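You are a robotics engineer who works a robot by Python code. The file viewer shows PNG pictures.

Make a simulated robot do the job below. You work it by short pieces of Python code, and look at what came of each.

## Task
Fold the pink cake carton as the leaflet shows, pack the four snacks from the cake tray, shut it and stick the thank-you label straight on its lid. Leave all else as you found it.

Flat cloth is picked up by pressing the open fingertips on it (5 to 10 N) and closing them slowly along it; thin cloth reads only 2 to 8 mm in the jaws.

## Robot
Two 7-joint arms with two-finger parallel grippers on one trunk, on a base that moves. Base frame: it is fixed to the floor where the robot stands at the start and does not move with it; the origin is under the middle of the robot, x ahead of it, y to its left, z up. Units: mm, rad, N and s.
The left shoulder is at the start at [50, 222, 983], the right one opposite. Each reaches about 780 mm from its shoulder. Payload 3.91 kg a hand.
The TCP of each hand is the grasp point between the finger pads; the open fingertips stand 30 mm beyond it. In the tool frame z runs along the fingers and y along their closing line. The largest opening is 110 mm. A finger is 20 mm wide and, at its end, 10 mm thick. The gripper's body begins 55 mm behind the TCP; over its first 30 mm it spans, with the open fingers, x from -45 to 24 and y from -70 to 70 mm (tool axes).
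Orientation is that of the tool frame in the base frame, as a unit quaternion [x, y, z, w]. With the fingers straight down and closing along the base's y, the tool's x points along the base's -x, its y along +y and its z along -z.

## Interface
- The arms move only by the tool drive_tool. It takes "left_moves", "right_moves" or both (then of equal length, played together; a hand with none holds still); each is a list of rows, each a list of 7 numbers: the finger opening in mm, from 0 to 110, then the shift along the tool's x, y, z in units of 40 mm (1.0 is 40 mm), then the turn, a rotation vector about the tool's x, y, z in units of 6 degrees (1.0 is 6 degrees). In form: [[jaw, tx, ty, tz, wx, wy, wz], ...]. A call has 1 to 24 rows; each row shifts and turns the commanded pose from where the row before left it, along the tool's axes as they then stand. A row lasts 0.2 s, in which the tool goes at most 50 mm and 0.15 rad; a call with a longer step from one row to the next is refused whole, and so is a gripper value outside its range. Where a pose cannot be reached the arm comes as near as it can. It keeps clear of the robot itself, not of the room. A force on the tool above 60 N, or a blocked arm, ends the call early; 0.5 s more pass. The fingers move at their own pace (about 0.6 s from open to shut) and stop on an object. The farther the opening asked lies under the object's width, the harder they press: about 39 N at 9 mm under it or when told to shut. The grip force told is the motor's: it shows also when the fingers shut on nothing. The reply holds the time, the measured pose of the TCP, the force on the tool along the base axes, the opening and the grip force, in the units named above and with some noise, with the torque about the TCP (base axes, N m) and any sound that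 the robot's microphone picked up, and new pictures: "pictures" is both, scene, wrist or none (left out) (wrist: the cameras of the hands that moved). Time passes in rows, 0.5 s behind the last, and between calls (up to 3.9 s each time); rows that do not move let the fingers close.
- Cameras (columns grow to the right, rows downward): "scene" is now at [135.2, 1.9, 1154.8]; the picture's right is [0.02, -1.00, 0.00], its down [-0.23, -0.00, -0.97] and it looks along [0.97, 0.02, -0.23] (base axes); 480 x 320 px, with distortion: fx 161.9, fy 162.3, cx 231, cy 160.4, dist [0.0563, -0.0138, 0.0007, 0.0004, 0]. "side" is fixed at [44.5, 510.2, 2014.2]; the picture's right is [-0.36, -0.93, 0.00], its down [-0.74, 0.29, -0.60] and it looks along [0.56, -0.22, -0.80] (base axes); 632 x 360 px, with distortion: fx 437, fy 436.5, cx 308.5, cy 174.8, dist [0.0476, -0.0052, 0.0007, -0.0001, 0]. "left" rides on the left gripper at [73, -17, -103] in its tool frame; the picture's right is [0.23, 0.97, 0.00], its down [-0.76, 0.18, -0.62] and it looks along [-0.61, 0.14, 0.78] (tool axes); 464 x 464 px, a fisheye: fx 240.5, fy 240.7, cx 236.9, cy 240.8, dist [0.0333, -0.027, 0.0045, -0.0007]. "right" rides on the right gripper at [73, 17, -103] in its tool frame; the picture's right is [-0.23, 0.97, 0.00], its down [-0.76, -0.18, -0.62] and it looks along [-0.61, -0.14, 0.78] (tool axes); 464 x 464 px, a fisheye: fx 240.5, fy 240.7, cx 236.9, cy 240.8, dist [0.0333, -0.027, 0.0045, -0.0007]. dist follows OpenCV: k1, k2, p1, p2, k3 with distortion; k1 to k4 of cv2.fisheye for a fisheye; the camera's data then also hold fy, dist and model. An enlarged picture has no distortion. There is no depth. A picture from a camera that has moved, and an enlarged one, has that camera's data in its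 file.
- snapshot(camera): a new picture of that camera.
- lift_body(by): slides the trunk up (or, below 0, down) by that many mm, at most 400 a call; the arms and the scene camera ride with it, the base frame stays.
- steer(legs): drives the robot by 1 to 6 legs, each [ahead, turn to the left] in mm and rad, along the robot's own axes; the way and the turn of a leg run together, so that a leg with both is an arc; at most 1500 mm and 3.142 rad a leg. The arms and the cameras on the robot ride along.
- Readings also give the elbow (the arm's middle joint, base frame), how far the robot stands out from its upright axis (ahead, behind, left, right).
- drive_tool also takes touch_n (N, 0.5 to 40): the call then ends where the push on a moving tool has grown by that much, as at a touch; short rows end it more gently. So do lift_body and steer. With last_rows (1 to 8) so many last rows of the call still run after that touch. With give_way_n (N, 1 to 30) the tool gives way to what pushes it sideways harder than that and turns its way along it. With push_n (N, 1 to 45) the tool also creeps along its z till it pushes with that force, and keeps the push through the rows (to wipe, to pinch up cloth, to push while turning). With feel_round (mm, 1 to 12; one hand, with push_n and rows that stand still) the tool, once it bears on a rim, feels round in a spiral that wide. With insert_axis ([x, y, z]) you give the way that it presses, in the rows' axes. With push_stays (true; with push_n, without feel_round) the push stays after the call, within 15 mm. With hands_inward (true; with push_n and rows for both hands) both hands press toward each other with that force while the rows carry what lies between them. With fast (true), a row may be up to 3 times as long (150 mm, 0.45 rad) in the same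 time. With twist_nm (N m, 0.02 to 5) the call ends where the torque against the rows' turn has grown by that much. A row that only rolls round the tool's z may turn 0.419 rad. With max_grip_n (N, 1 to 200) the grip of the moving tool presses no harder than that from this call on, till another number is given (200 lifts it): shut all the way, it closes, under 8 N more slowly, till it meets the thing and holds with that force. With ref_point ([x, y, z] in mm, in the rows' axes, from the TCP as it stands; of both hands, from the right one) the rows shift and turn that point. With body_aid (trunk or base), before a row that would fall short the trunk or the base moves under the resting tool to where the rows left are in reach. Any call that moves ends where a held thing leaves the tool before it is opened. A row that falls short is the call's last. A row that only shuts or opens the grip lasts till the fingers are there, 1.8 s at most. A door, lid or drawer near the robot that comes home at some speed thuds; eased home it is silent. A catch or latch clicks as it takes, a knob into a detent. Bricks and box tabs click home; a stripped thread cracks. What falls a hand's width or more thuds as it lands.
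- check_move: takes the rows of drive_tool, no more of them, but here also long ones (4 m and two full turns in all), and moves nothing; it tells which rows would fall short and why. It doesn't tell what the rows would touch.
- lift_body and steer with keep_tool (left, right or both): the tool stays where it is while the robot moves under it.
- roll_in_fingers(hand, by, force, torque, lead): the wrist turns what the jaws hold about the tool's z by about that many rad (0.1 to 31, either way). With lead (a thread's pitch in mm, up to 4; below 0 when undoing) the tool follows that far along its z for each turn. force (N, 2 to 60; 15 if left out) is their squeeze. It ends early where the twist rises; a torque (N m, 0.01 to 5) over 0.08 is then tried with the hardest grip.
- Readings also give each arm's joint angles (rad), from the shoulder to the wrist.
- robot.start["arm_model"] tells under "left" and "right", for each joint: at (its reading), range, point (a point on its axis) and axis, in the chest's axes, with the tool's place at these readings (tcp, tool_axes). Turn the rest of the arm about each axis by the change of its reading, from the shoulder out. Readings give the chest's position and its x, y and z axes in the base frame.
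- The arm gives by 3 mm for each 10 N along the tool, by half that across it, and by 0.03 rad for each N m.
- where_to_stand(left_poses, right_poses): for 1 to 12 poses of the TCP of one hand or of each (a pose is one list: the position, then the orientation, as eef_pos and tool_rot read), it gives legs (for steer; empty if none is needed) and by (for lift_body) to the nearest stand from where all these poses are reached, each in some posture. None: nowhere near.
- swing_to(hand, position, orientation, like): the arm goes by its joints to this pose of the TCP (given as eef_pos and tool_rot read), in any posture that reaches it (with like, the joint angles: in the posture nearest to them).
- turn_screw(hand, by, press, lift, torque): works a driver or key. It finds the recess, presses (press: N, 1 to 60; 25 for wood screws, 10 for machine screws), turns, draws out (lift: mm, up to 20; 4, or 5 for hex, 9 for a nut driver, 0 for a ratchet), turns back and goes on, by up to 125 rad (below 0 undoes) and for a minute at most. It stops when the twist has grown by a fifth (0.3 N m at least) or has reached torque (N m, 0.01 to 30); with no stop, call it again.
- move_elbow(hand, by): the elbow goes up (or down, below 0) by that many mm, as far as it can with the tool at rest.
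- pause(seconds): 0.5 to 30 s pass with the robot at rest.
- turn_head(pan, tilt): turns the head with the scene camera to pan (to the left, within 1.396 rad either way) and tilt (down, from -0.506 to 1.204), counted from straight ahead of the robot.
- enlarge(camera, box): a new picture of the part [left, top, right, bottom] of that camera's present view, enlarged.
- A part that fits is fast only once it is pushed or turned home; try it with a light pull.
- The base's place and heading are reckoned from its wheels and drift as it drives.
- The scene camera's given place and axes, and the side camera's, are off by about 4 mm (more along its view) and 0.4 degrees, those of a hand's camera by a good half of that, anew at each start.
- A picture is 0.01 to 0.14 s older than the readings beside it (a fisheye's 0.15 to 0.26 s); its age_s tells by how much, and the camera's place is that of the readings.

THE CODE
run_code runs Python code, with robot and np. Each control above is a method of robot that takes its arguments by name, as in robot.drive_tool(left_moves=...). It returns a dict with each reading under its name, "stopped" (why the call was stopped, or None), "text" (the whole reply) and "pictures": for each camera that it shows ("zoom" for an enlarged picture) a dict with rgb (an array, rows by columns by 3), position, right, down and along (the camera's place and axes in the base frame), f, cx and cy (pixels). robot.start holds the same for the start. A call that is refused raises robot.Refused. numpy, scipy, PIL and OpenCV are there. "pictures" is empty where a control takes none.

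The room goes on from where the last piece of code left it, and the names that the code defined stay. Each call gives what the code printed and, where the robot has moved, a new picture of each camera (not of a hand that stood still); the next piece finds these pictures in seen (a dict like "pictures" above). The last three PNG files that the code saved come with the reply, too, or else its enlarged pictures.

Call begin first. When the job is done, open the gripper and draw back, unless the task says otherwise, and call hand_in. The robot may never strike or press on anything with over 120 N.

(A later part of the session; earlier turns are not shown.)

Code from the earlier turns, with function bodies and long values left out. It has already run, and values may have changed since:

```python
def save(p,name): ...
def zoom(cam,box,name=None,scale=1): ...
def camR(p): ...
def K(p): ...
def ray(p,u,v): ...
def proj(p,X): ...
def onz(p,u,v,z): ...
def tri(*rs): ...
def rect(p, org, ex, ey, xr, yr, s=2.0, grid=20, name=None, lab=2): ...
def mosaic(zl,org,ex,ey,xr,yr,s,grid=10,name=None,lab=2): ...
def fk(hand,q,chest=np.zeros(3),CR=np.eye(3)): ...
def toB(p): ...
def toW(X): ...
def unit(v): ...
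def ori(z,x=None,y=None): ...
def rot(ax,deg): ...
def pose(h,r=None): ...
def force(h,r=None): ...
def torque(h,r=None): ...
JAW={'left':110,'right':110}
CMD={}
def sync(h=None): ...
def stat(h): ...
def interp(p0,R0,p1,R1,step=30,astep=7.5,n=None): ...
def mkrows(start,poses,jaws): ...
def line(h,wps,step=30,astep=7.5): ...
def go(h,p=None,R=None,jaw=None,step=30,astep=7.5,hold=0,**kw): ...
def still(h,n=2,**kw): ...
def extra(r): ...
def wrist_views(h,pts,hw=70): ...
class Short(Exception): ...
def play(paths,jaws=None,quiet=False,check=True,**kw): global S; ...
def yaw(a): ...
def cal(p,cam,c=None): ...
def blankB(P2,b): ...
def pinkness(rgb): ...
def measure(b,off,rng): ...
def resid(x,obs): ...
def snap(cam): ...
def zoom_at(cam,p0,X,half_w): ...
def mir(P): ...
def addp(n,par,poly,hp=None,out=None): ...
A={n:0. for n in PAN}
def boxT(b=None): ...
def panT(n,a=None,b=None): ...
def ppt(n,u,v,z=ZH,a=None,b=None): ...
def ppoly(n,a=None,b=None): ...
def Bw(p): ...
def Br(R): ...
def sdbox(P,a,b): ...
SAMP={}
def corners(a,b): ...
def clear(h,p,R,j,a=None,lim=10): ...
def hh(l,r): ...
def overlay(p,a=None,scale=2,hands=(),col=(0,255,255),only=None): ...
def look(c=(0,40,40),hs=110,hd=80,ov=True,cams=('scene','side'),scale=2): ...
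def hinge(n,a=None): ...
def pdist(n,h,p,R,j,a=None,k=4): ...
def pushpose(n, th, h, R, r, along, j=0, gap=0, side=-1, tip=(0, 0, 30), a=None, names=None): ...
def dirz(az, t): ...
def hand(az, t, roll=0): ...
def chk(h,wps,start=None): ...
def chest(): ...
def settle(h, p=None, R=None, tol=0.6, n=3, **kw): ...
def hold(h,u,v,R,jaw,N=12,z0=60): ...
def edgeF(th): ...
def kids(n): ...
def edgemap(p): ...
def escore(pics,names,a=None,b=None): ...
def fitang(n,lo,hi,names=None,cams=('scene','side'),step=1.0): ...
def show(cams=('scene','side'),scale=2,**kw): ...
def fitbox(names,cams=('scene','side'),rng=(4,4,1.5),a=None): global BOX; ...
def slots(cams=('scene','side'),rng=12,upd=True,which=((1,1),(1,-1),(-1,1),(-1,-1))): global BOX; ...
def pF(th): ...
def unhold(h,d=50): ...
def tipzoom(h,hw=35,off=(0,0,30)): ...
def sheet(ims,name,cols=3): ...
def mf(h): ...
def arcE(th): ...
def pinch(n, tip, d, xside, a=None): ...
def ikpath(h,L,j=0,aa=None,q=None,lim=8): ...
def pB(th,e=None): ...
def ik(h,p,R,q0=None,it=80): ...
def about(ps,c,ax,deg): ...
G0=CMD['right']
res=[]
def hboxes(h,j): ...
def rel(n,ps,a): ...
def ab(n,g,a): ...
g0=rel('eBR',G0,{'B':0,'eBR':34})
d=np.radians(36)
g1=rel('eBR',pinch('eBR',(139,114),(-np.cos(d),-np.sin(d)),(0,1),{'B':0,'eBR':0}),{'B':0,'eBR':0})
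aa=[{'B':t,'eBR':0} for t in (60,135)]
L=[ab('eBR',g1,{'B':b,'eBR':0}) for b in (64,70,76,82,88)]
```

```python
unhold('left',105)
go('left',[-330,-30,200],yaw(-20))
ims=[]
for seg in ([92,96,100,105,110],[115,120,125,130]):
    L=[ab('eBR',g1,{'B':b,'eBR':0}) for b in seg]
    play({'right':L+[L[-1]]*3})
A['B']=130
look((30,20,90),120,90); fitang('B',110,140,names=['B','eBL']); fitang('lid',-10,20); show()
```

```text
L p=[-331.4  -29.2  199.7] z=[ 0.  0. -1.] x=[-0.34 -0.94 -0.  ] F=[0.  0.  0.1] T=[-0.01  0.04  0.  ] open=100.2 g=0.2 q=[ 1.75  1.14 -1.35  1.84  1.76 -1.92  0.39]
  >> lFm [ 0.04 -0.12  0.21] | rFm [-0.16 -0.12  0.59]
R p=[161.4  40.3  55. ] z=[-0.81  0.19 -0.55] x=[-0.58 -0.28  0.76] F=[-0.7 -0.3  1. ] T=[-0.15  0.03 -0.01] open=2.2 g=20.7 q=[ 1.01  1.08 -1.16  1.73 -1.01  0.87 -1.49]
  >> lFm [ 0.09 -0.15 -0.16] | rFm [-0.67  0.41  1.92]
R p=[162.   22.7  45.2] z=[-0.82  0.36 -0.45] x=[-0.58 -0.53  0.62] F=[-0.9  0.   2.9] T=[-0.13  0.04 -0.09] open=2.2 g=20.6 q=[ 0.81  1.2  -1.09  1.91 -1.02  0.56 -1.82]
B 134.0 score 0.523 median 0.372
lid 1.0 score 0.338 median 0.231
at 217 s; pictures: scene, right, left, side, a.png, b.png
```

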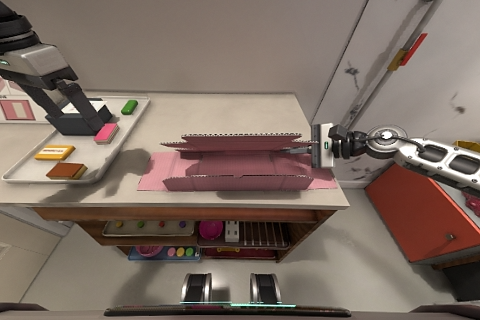

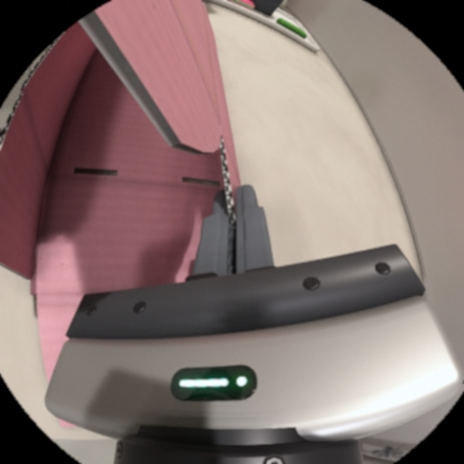

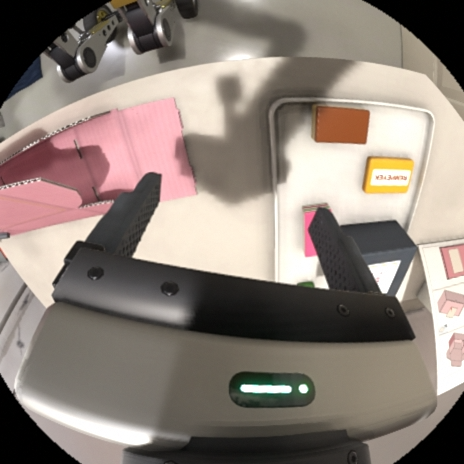

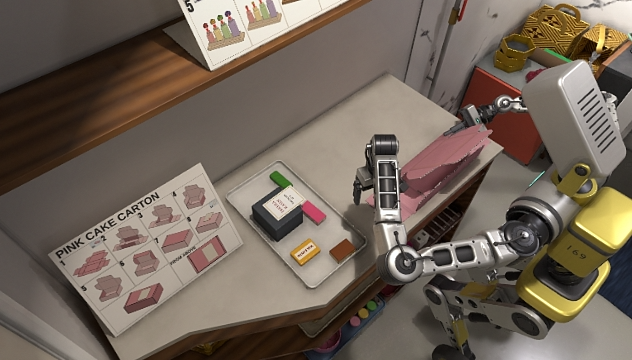

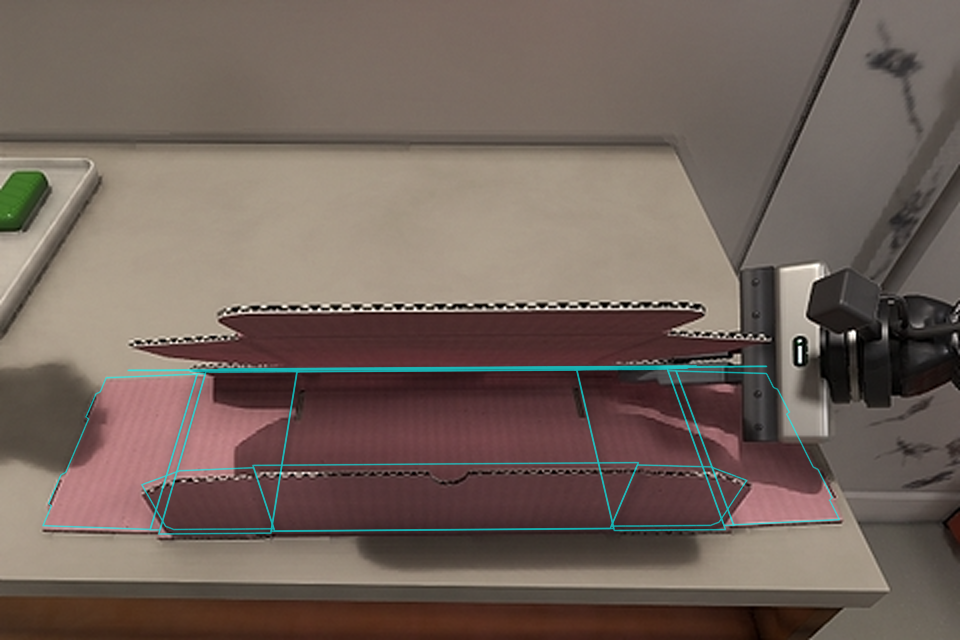

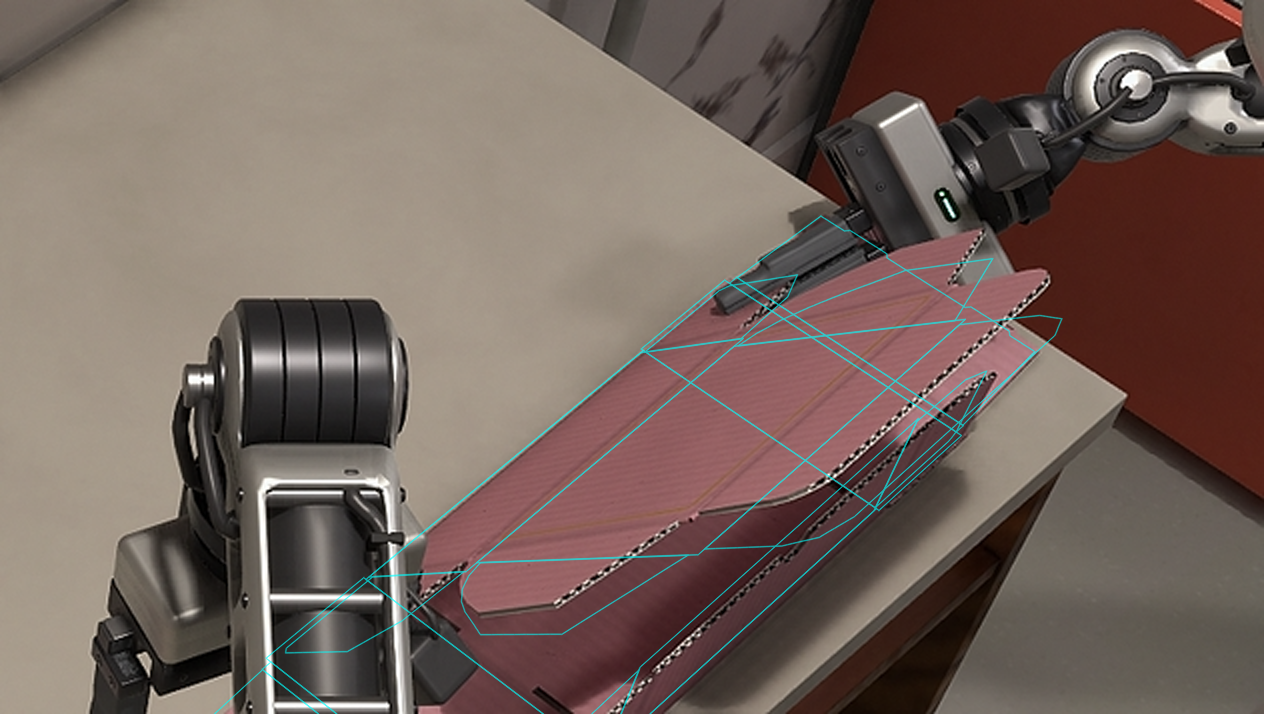

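```python
A['lid']=0
fitang('B',115,140,cams=('side',))
L=[ab('eBR',g1,{'B':b,'eBR':0}) for b in (125,120,114,108,102,96,90,86)]
play({'right':L+[L[-1]]*2})
play({'right':[CMD['right']]*5},{'right':40})
A['B']=85
look((30,40,110),130,90); slots(); fitang('B',70,100); fitang('lid',-10,10); fitang('eBR',-5,40); show()
```

```text
B 130.0 score 0.332 median 0.226
  >> lFm [-0.1  -0.2   0.25] | rFm [0.37 0.41 0.35]
R p=[162.4  63.9  57.3] z=[-0.81 -0.06 -0.59] x=[-0.59  0.05  0.81] F=[-0.5  0.3  0.9] T=[-0.01 -0.09 -0.01] open=2.3 g=20.8 q=[ 1.16  0.89 -1.23  1.4  -0.91  1.23 -1.26]
  >> lFm [ 0.12 -0.    0.19] | rFm [-0.17 -0.11  0.13]
R p=[162.3  63.8  57.3] z=[-0.81 -0.06 -0.59] x=[-0.59  0.05  0.81] F=[0.2 0.5 0. ] T=[ 0.01 -0.   -0.02] open=40.3 g=0.1 q=[ 1.16  0.89 -1.23  1.4  -0.91  1.23 -1.26]
slots 2 [  5.6  -24.17   3.45] res 0.3
B 86.0 score 0.404 median 0.232
lid 0.0 score 0.383 median 0.255
eBR 4.0 score 0.482 median 0.217
at 221 s; pictures: scene, right, side, a.png, b.png
```

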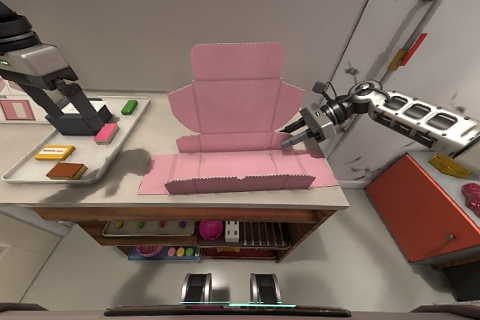

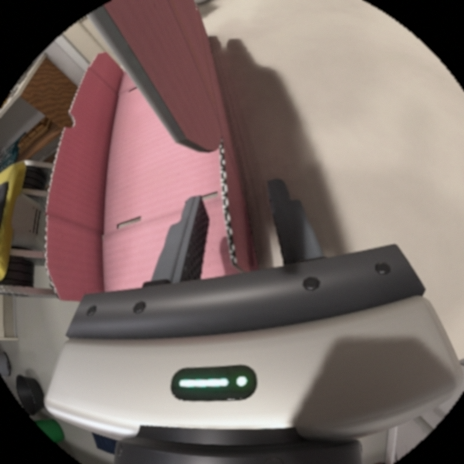

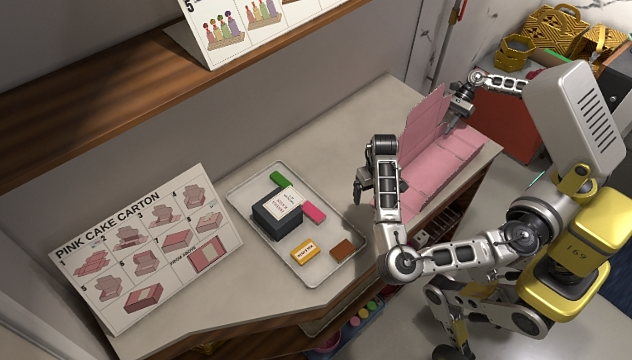

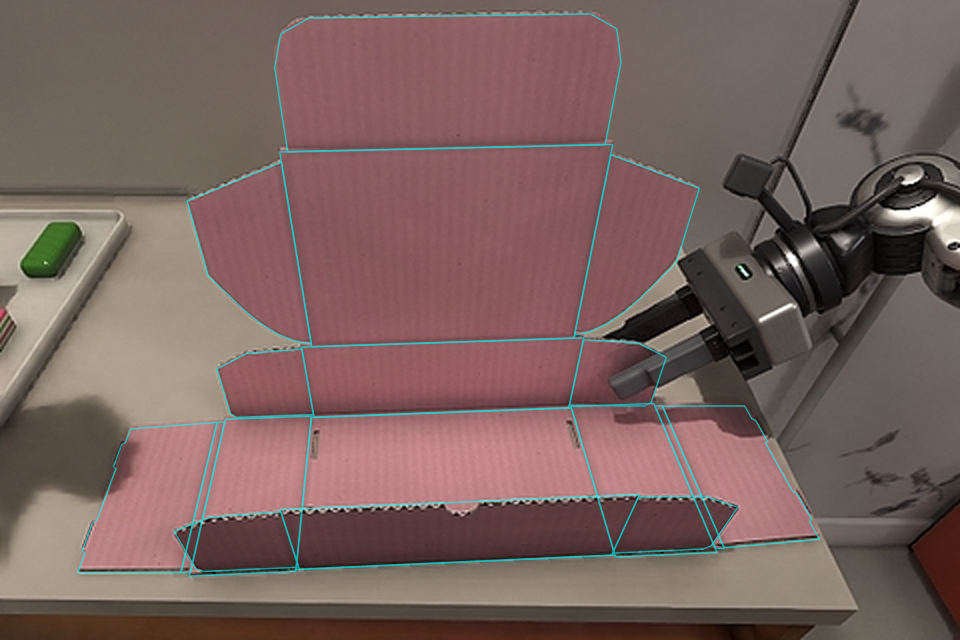

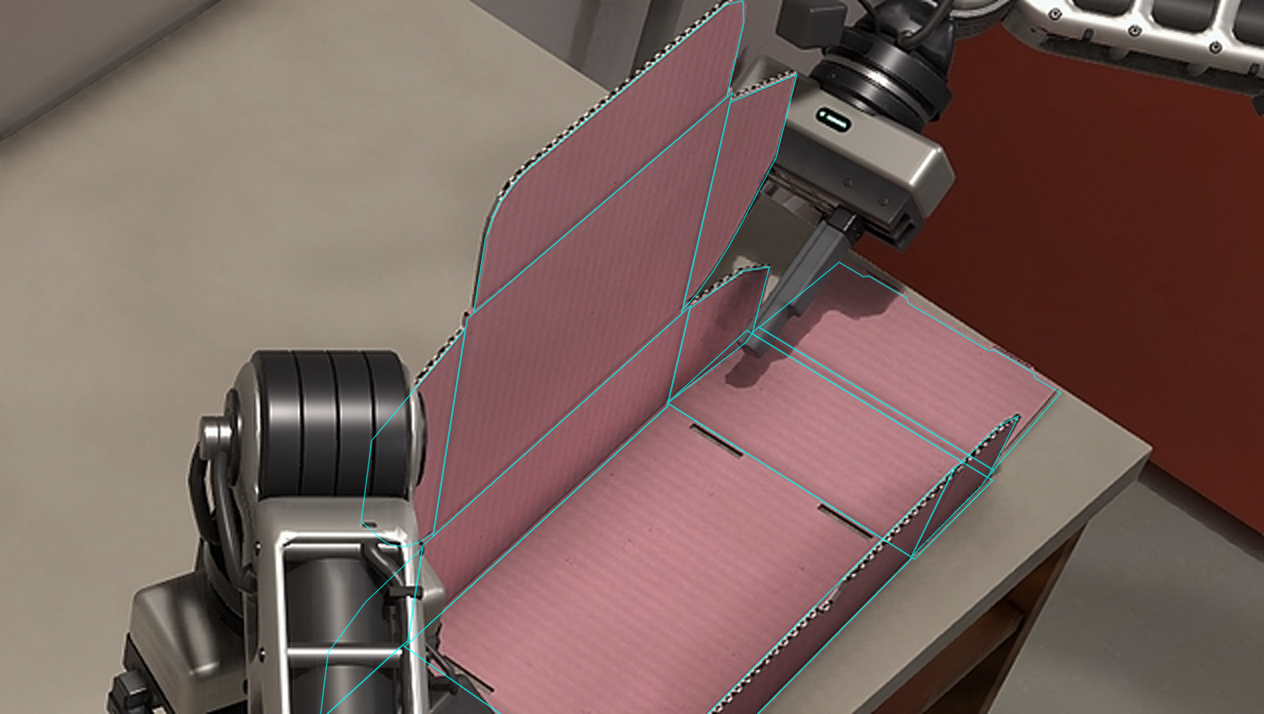

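```python
sync('right'); p,R=CMD['right']; go('right',p-R[:,2]*65); go('right',None,None,jaw=0,hold=3)
look((30,40,110),130,90); slots(); fitang('F',80,100); fitang('B',70,100); fitang('eBR',-5,20)
def gate(h,L,j,aa=None,ignore=(),lim=3,other=None):
    worst={}
    for i,(p,R) in enumerate(L):
        for k,v in clear(h,p,R,j if np.ndim(j)==0 else j[i],aa[i] if aa else None,15).items():
            if k not in ignore and v[0]<worst.get(k,(99,))[0]: worst[k]=(v[0],v[1],i)
        if other is not None:
            me=(p,R,j if np.ndim(j)==0 else j[i]); d=hh(other,me) if h=='right' else hh(me,other)
            if d[0]<worst.get('hand',(999,))[0]: worst['hand']=(*d,i)
    print('clear',worst); return all(v[0]>=lim for v in worst.values())
def cur(h): return (*pose(h),JAW[h])
c=Bw([-50,-15,0]); HL=(np.array([c[0],c[1],32.]),Br(yaw(-20)),70); print(clear('left',*HL,lim=40))
def earB(h,th,s):
    az=s*np.interp(th,[0,40,90,140],[100,95,80,65]); R=Br(hand(az,30,0))
    return pushpose('eB'+('R' if s>0 else 'L'),th,h,R,50,112),R
tt=[-5,20,45,70,90,115,140]; L=[earB('right',t,1) for t in tt]
gate('right',L,0,[{'eBR':t} for t in tt],ignore=('eBR',),other=HL); ikpath('right',L,0,[{'eBR':t} for t in tt])
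```

```text
R p=[214.2  67.1  95.4] z=[-0.81 -0.06 -0.59] x=[-0.59  0.05  0.81] F=[-0.7 -1.  -0.3] T=[ 0.    0.   -0.01] open=40.3 g=0.1 q=[ 1.22  0.96 -1.18  1.33 -0.87  1.39 -1.29]
  >> lFm [-0.03  0.24 -0.02] | rFm [0.13 0.08 0.13]
R p=[214.2  67.1  95.3] z=[-0.81 -0.06 -0.59] x=[-0.59  0.05  0.81] F=[ 0.9 -0.5  0. ] T=[ 0.02 -0.02  0.01] open=0.2 g=27.6 q=[ 1.22  0.96 -1.18  1.33 -0.87  1.39 -1.29]
slots 2 [  5.71 -24.41   3.58] res 0.2
F 89.0 score 0.564 median 0.375
B 86.0 score 0.42 median 0.235
eBR 5.0 score 0.564 median 0.349
{'floor': (-0.1, 'tip+'), 'F': (20.9, 'bar'), 'lid': (39.1, 'body'), 'SL': (16.3, 'tip+'), 'table': (2.0, 'tip+')}
clear {'hand': (80.6, 'bar', 'tip-', 6)}
0 [184.  84.  53.] [ 1.17  0.73 -1.18  1.02 -0.83  1.53 -1.62] 0.0 el [ 395. -160.  172.] wr [344. 123. 148.] {'eBR': (0.0, 'tip-')}
1 [188.  62.  54.] [ 1.11  0.85 -1.17  1.22 -0.81  1.43 -1.56] 0.0 el [ 421. -186.  171.] wr [350.  93. 149.] {'eBR': (0.1, 'tip-')}
2 [182.  37.  56.] [ 1.06  0.96 -1.16  1.43 -0.81  1.29 -1.47] 0.0 el [ 444. -213.  173.] wr [345.  58. 151.] {'eBR': (0.1, 'tip-')}
3 [166.  17.  57.] [ 1.    1.07 -1.16  1.66 -0.83  1.06 -1.34] 0.001 el [ 462. -240.  178.] wr [330.  15. 152.] {'eBR': (0.1, 'tip-')}
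4 [147.   7.  57.] [ 0.98  1.12 -1.18  1.8  -0.89  0.88 -1.21] 0.0 el [ 470. -251.  182.] wr [311. -12. 152.] {'eBR': (0.1, 'tip-')}
5 [125.   4.  57.] [ 1.    1.13 -1.24  1.93 -1.04  0.67 -0.99] 0.001 el [ 471. -253.  186.] wr [285. -36. 152.] {'eBR': (0.1, 'tip+')}
6 [106.   8.  57.] [ 1.07  1.12 -1.35  2.01 -1.29  0.5  -0.67] 0.0 el [ 469. -246.  190.] wr [259. -52. 152.] {'eBR': (0.1, 'tip+')}
at 223 s; pictures: scene, right, side, a.png, b.png
```

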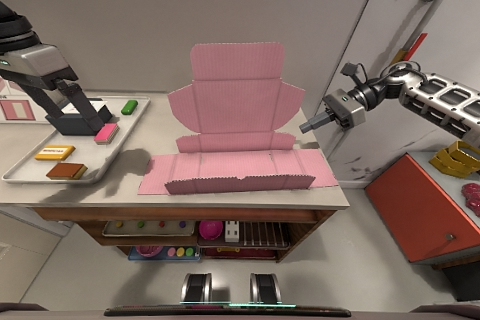

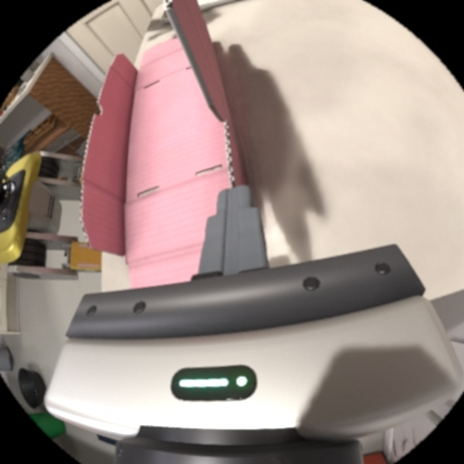

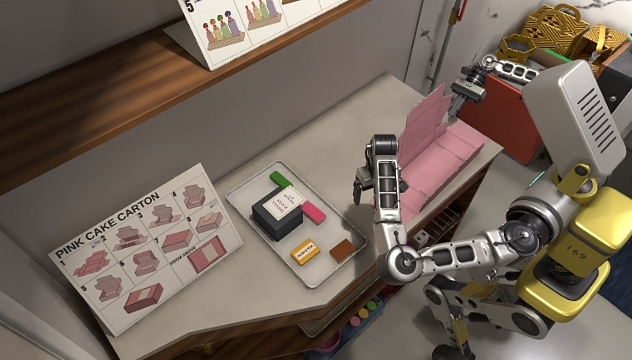

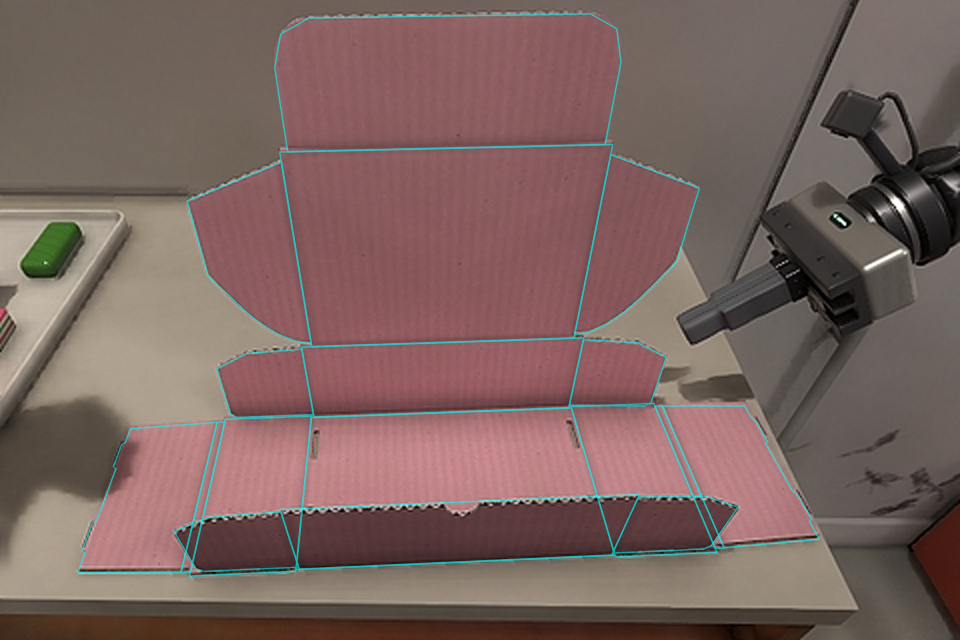

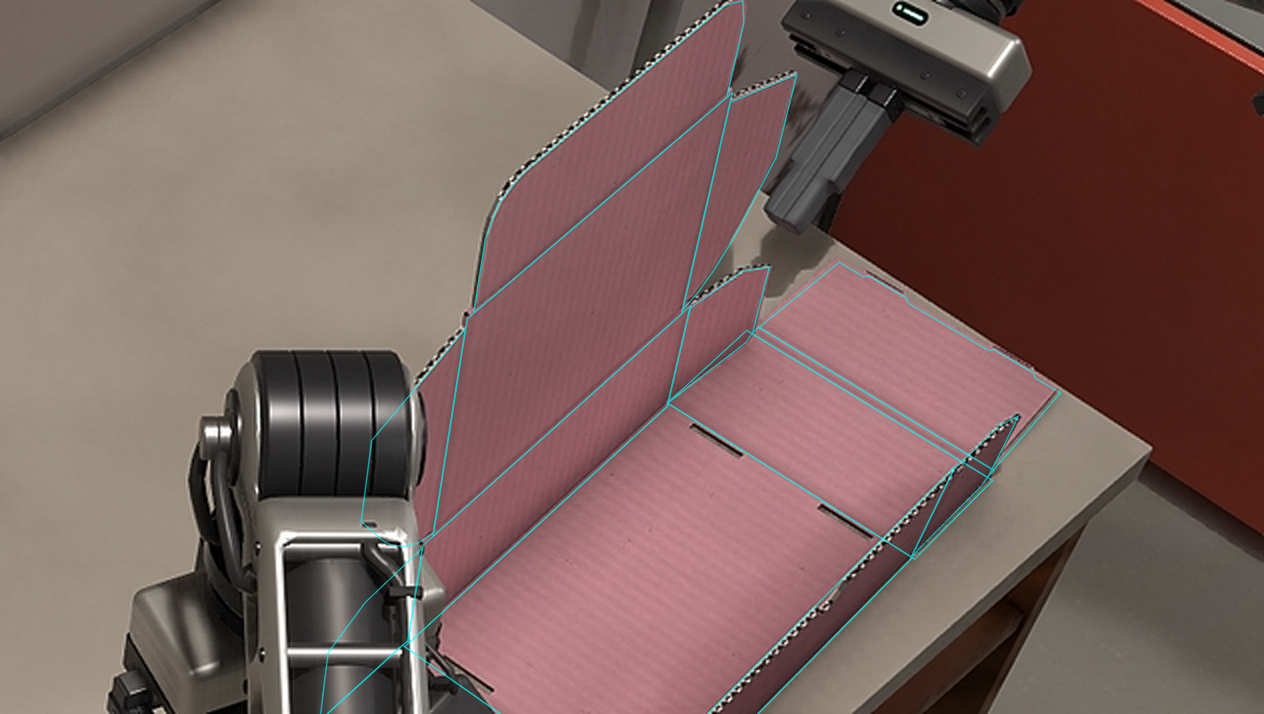

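```python
go('left',[c[0]-60,c[1],150],HL[1],jaw=70); go('left',[c[0],c[1],130]); hold('left',c[0],c[1],HL[1],70,N=10,z0=50)
def earB(h,th,s,gap=0):
    az=s*np.interp(th,[0,40,90,140],[100,95,80,65]); R=Br(hand(az,30,0))
    return pushpose('eB'+('R' if s>0 else 'L'),th,h,R,52,97,gap=gap),R
p,R=earB('right',-8,1)
L=line('right',[(p-R[:,2]*45,R),(p,R)],step=12); assert gate('right',L,0,lim=2)
play({'right':L})
tt=list(range(0,91,10)); L=[earB('right',t,1) for t in tt]; assert gate('right',L,0,[{'eBR':t} for t in tt],ignore=('eBR',))
play({'right':L+[L[-1]]*3})
look((110,20,40),50,45); fitang('eBR',70,110)
for i in range(3): S=robot.pause(seconds=8); extra(S)
L=[earB('right',t,1) for t in (80,70,60,50,40)]; play({'right':L+[L[-1]]*2})
look((110,20,40),50,45); fitang('eBR',40,100); show()
```

```text
L p=[-103.8  -42.4  148.5] z=[ 0. -0. -1.] x=[-0.28 -0.96  0.  ] F=[ 0.1 -0.5 -0.3] T=[0.   0.01 0.02] open=69.7 g=0.1 q=[ 1.71  0.56 -1.45  1.91  1.75 -1.72  1.07]
L p=[-44.2 -41.7 128. ] z=[-0.  0. -1.] x=[-0.28 -0.96 -0.  ] F=[0.1 1.1 0.1] T=[-0.   -0.01  0.  ] open=69.7 g=0.0 q=[ 1.67  0.37 -1.48  1.81  1.7  -1.68  1.16]
L p=[-44.5 -42.   35.3] z=[ 0.  0. -1.] x=[-0.28 -0.96  0.  ] F=[-0.4 -0.7 -0.1] T=[0.   0.   0.01] open=69.7 g=0.1 q=[ 1.53  0.38 -1.61  1.83  1.51 -1.52  1.16]
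  >> lFm [-2.81 -1.05  8.82] | left_still pressing with: 10 | rFm [-0.11 -0.09 -0.04]
L p=[-45.6 -41.7  32.9] z=[ 0.  0. -1.] x=[-0.28 -0.96  0.  ] F=[-3.  -2.3 11.5] T=[-0.11 -0.02  0.01] open=69.7 g=0.1 q=[ 1.52  0.38 -1.61  1.83  1.51 -1.52  1.16]
clear {'eBR': (11.0, 'tip-', 7), 'table': (14.0, 'tip-', 7)}
  >> left_still pressing with: 10
R p=[183.5  84.8  38. ] z=[-0.84 -0.2  -0.5 ] x=[-0.48 -0.12  0.87] F=[ 0.  -0.4 -0.3] T=[-0.02  0.02  0.01] open=0.2 g=27.4 q=[ 1.16  0.72 -1.2   0.99 -0.83  1.53 -1.66]
clear {'SR': (12.8, 'tip-', 0), 'table': (14.5, 'tip-', 0)}
  >> lFm [-1.45 -1.04 10.74] | left_still pressing with: 10 | rFm [ 0.38 -0.02 -0.03]
R p=[145.7   2.5  42.1] z=[-0.86  0.1  -0.5 ] x=[-0.49  0.06  0.87] F=[ 0.9 -0.4  0.1] T=[-0.02 -0.   -0.01] open=0.2 g=27.7 q=[ 0.95  1.12 -1.19  1.8  -0.89  0.86 -1.25]
eBR 92.0 score 0.412 median 0.237
  >> lFm [-1.27 -1.04 10.49] | left_still pressing with: 10 | rFm [ 0.51 -0.29  0.34]
  >> lFm [-1.14 -0.96 10.42] | left_still pressing with: 10 | rFm [ 0.48 -0.09  0.35]
  >> lFm [-1.13 -0.96 10.35] | left_still pressing with: 10 | rFm [ 0.47 -0.08  0.25]
  >> lFm [-0.98 -1.34 10.67] | left_still pressing with: 10 | rFm [0.15 0.37 0.09]
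R p=[184.1  40.   39.9] z=[-0.86 -0.13 -0.5 ] x=[-0.49 -0.08  0.87] F=[0.3 0.3 0.4] T=[0.02 0.   0.  ] open=0.2 g=27.3 q=[ 1.04  0.93 -1.15  1.37 -0.81  1.32 -1.53]
eBR 72.0 score 0.366 median 0.244
at 260 s; pictures: scene, right, left, side, a.png, b.png
```

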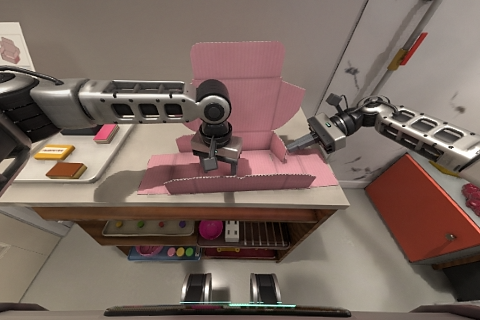

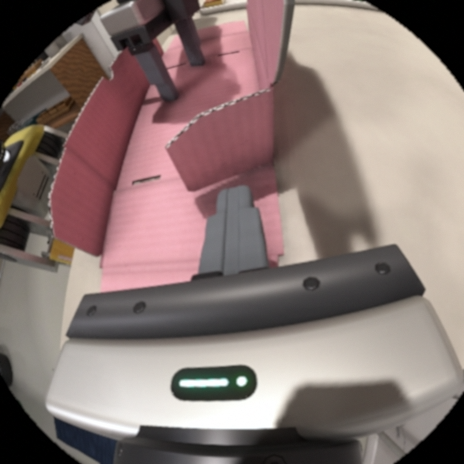

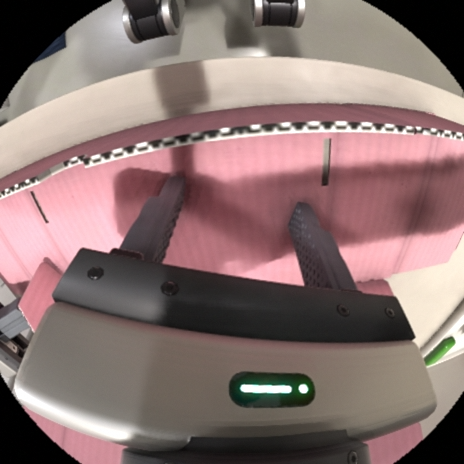

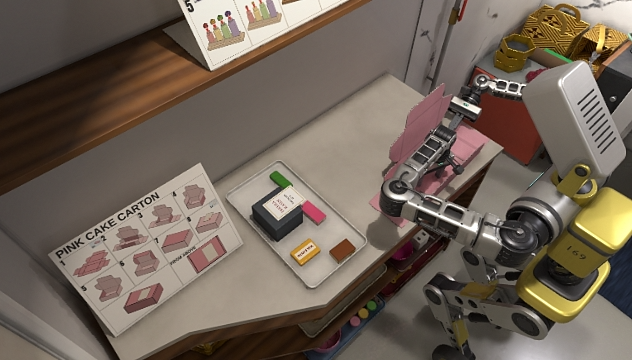

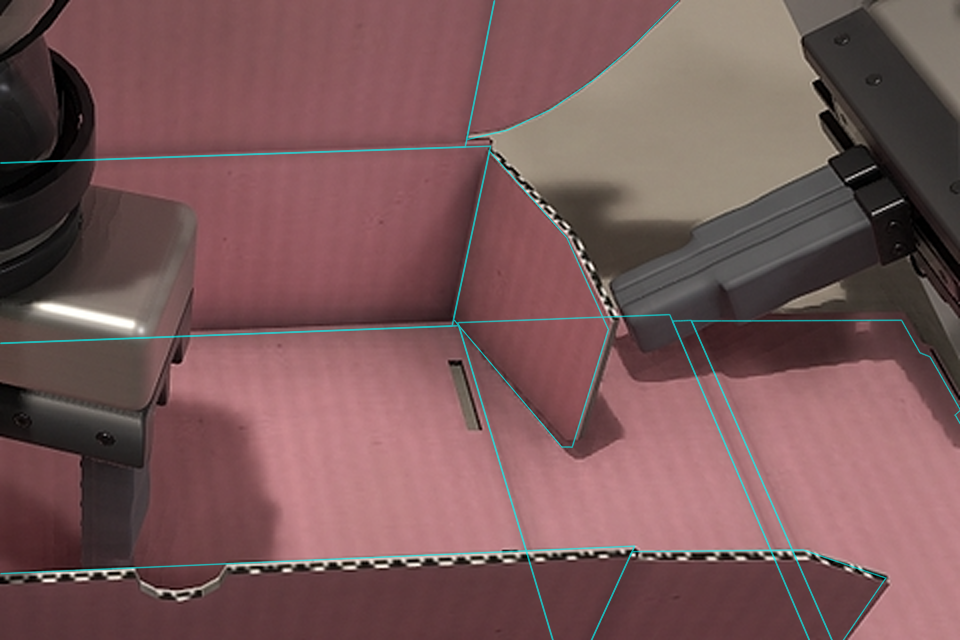

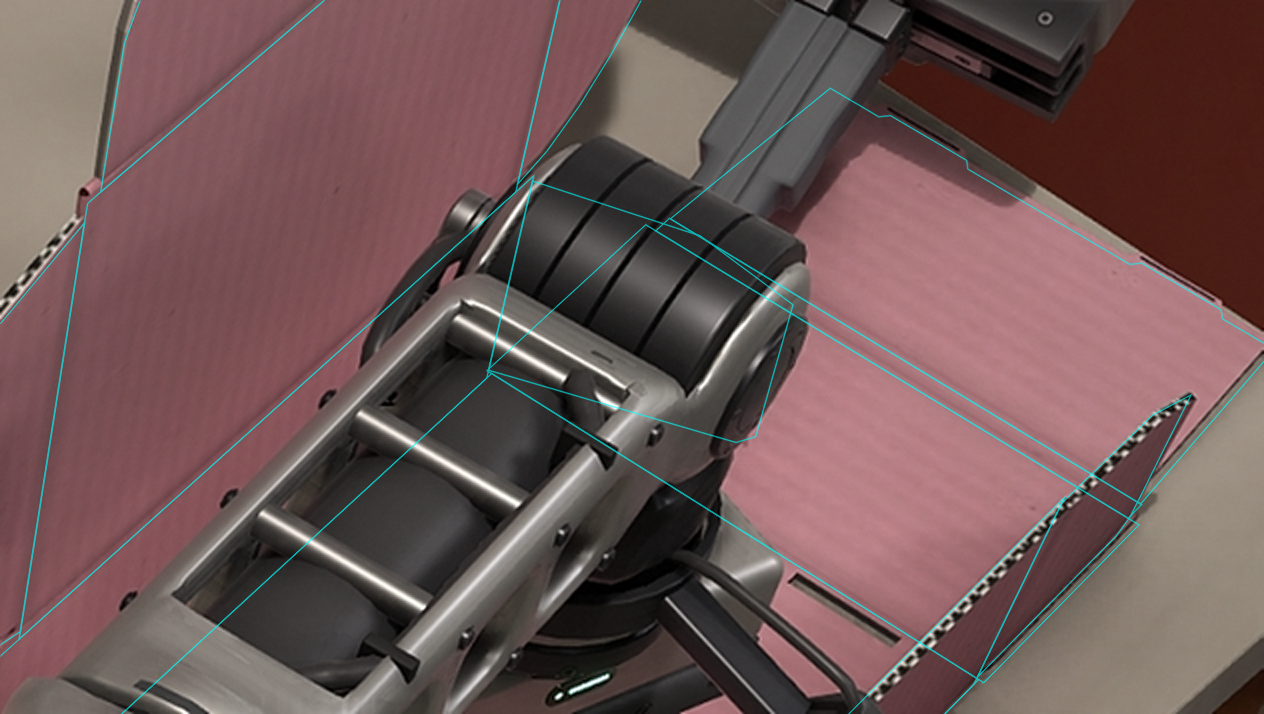

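```python
def ear_to(n,h,fn,mx,start,back,c,cams=('scene',)):
    tt=list(np.linspace(start,mx,max(2,int((mx-start)/9)+1)))+list(np.linspace(mx,back,max(2,int((mx-back)/12)+1)))
    k=tt.index(max(tt)); tt=tt[:k+1]+[mx]*2+tt[k+1:]
    L=[fn(t) for t in tt]; assert gate(h,L,0,[{n:t} for t in tt],ignore=(n,),other=cur('left' if h=='right' else 'right'))
    play({h:L+[L[-1]]*2})
    look(c,50,45,cams=cams); fitang(n,back-5,115,cams=cams); show(cams)
ear_to('eBR','right',lambda t:earB('right',t,1),113,50,62,(110,20,40))
```

```text
clear {'hand': (98.3, 'fin-', 'tip-', 7), 'eFR': (14.7, 'bar', 7)}
  >> lFm [-0.82 -0.64 10.74] | left_still pressing with: 10 | rFm [-0.18 -0.07  0.22]
R p=[172.2  18.3  41.9] z=[-0.87 -0.02 -0.49] x=[-0.49 -0.02  0.87] F=[0.6 0.3 0.1] T=[-0.02 -0.03  0.  ] open=0.2 g=27.3 q=[ 0.97  1.04 -1.15  1.58 -0.82  1.11 -1.43]
eBR 77.0 score 0.573 median 0.271
at 264 s; pictures: scene, right, side, a.png
```

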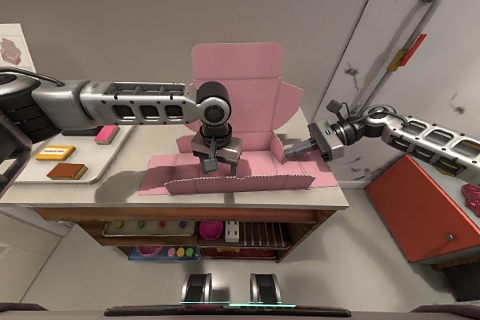

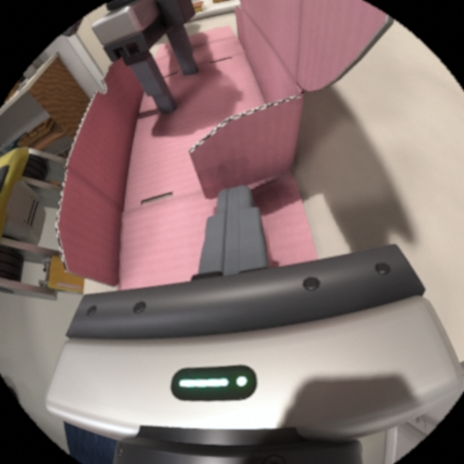

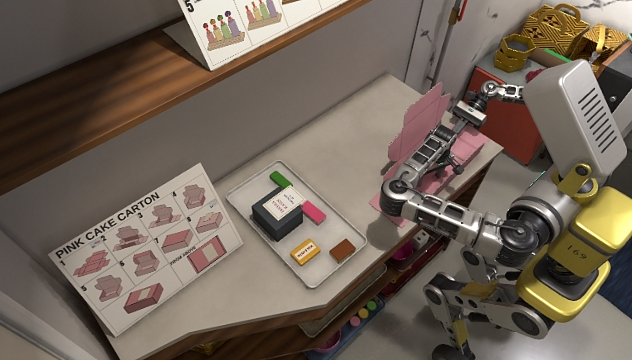

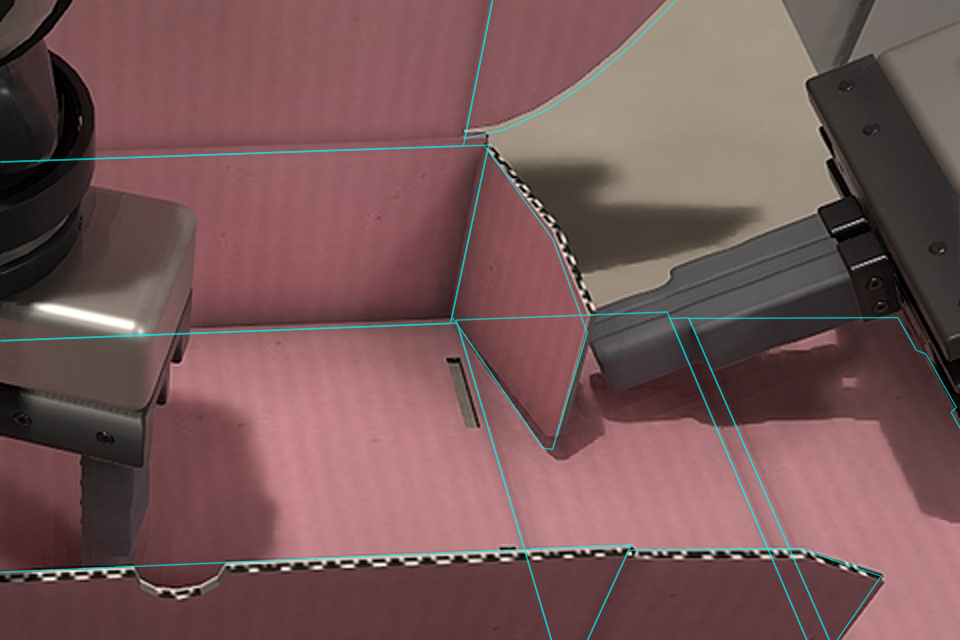

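```python
look((30,40,110),130,90); fitang('B',70,100,step=0.5); fitang('lid',-10,10,step=0.5); fitang('F',80,100,step=0.5)
ear_to('eBR','right',lambda t:earB('right',t,1),133,66,70,(110,20,40))
look((30,40,110),130,90); fitang('B',70,100,step=0.5); fitang('lid',-10,10,step=0.5); fitang('eBR',70,110); show()
```

```text
B 83.5 score 0.392 median 0.196
lid -0.5 score 0.386 median 0.247
F 89.5 score 0.509 median 0.341
clear {'hand': (88.5, 'fin-', 'tip-', 7), 'eFR': (10.1, 'bar', 7)}
  >> lFm [-0.95 -1.01 10.35] | left_still pressing with: 10 | rFm [0.15 0.18 0.05]
R p=[166.5  14.8  44. ] z=[-0.87  0.01 -0.49] x=[-0.49  0.    0.87] F=[-0.2 -0.2 -0.1] T=[-0.03  0.02 -0.01] open=0.2 g=27.4 q=[ 0.97  1.07 -1.17  1.65 -0.83  1.04 -1.38]
eBR 88.0 score 0.562 median 0.275
B 81.0 score 0.388 median 0.199
lid -1.0 score 0.397 median 0.229
eBR 87.0 score 0.391 median 0.319
at 268 s; pictures: scene, right, side, a.png, b.png
```

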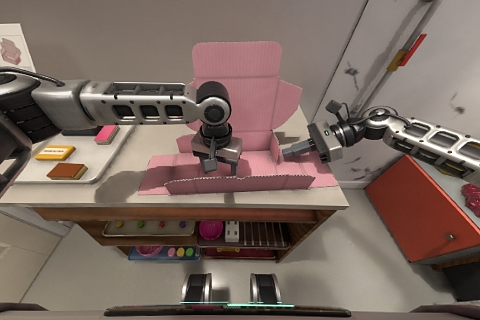

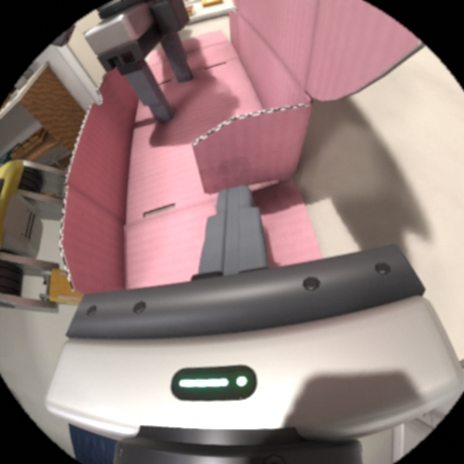

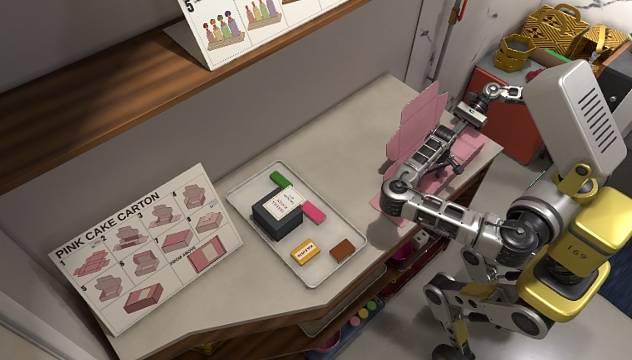

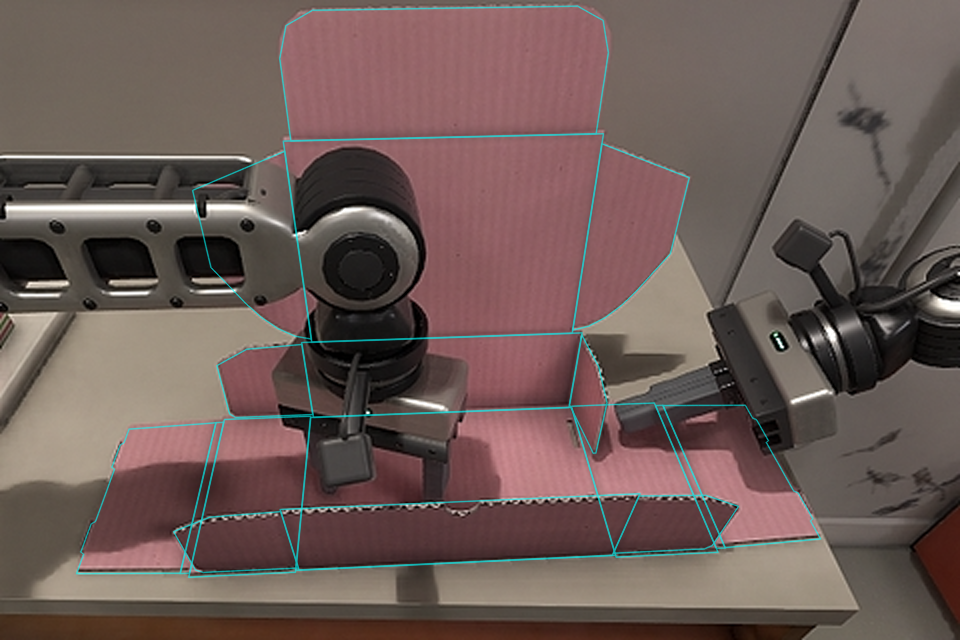

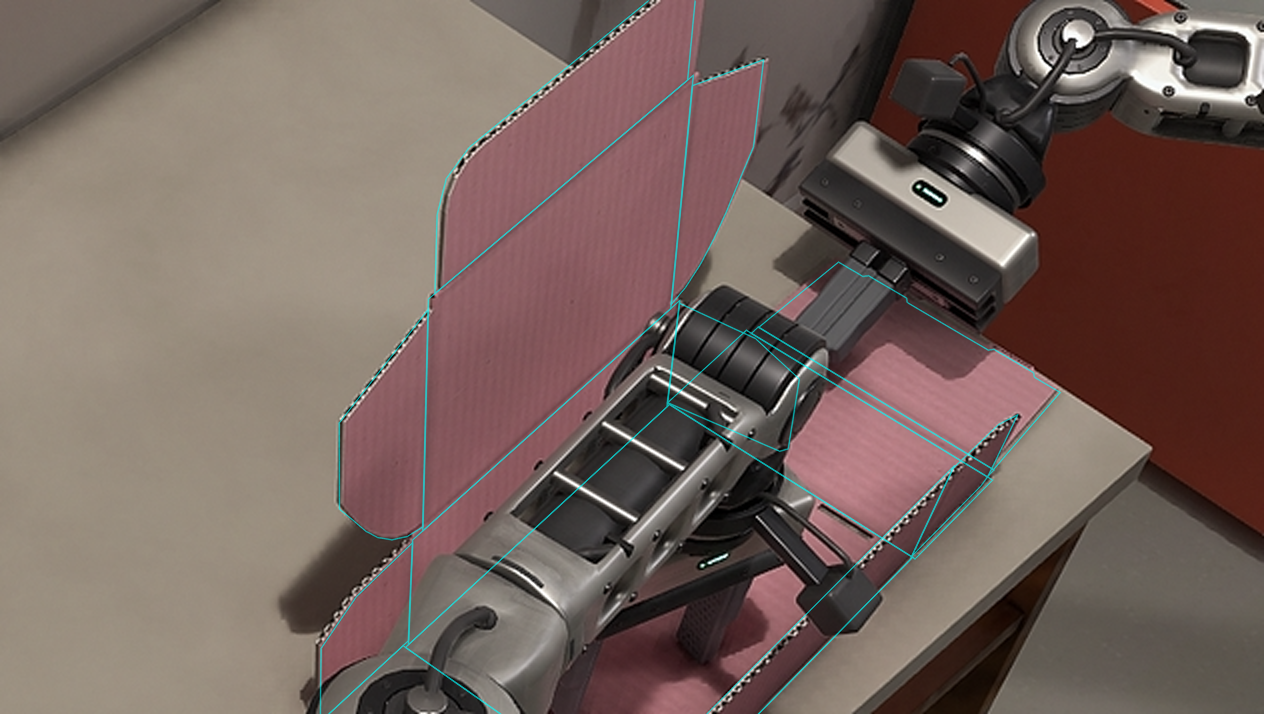

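```python
S=robot.pause(seconds=25)
look((30,40,110),130,90); fitang('B',60,100,step=0.5); fitang('lid',-10,10,step=0.5); fitang('eBR',70,110,cams=('scene',)); fitang('F',80,100,step=0.5); show(('side',))
```

```text
B 81.5 score 0.391 median 0.192
lid -0.5 score 0.398 median 0.223
eBR 87.0 score 0.552 median 0.399
F 89.5 score 0.51 median 0.343
at 293 s; pictures: scene, side, b.png, a.png
```

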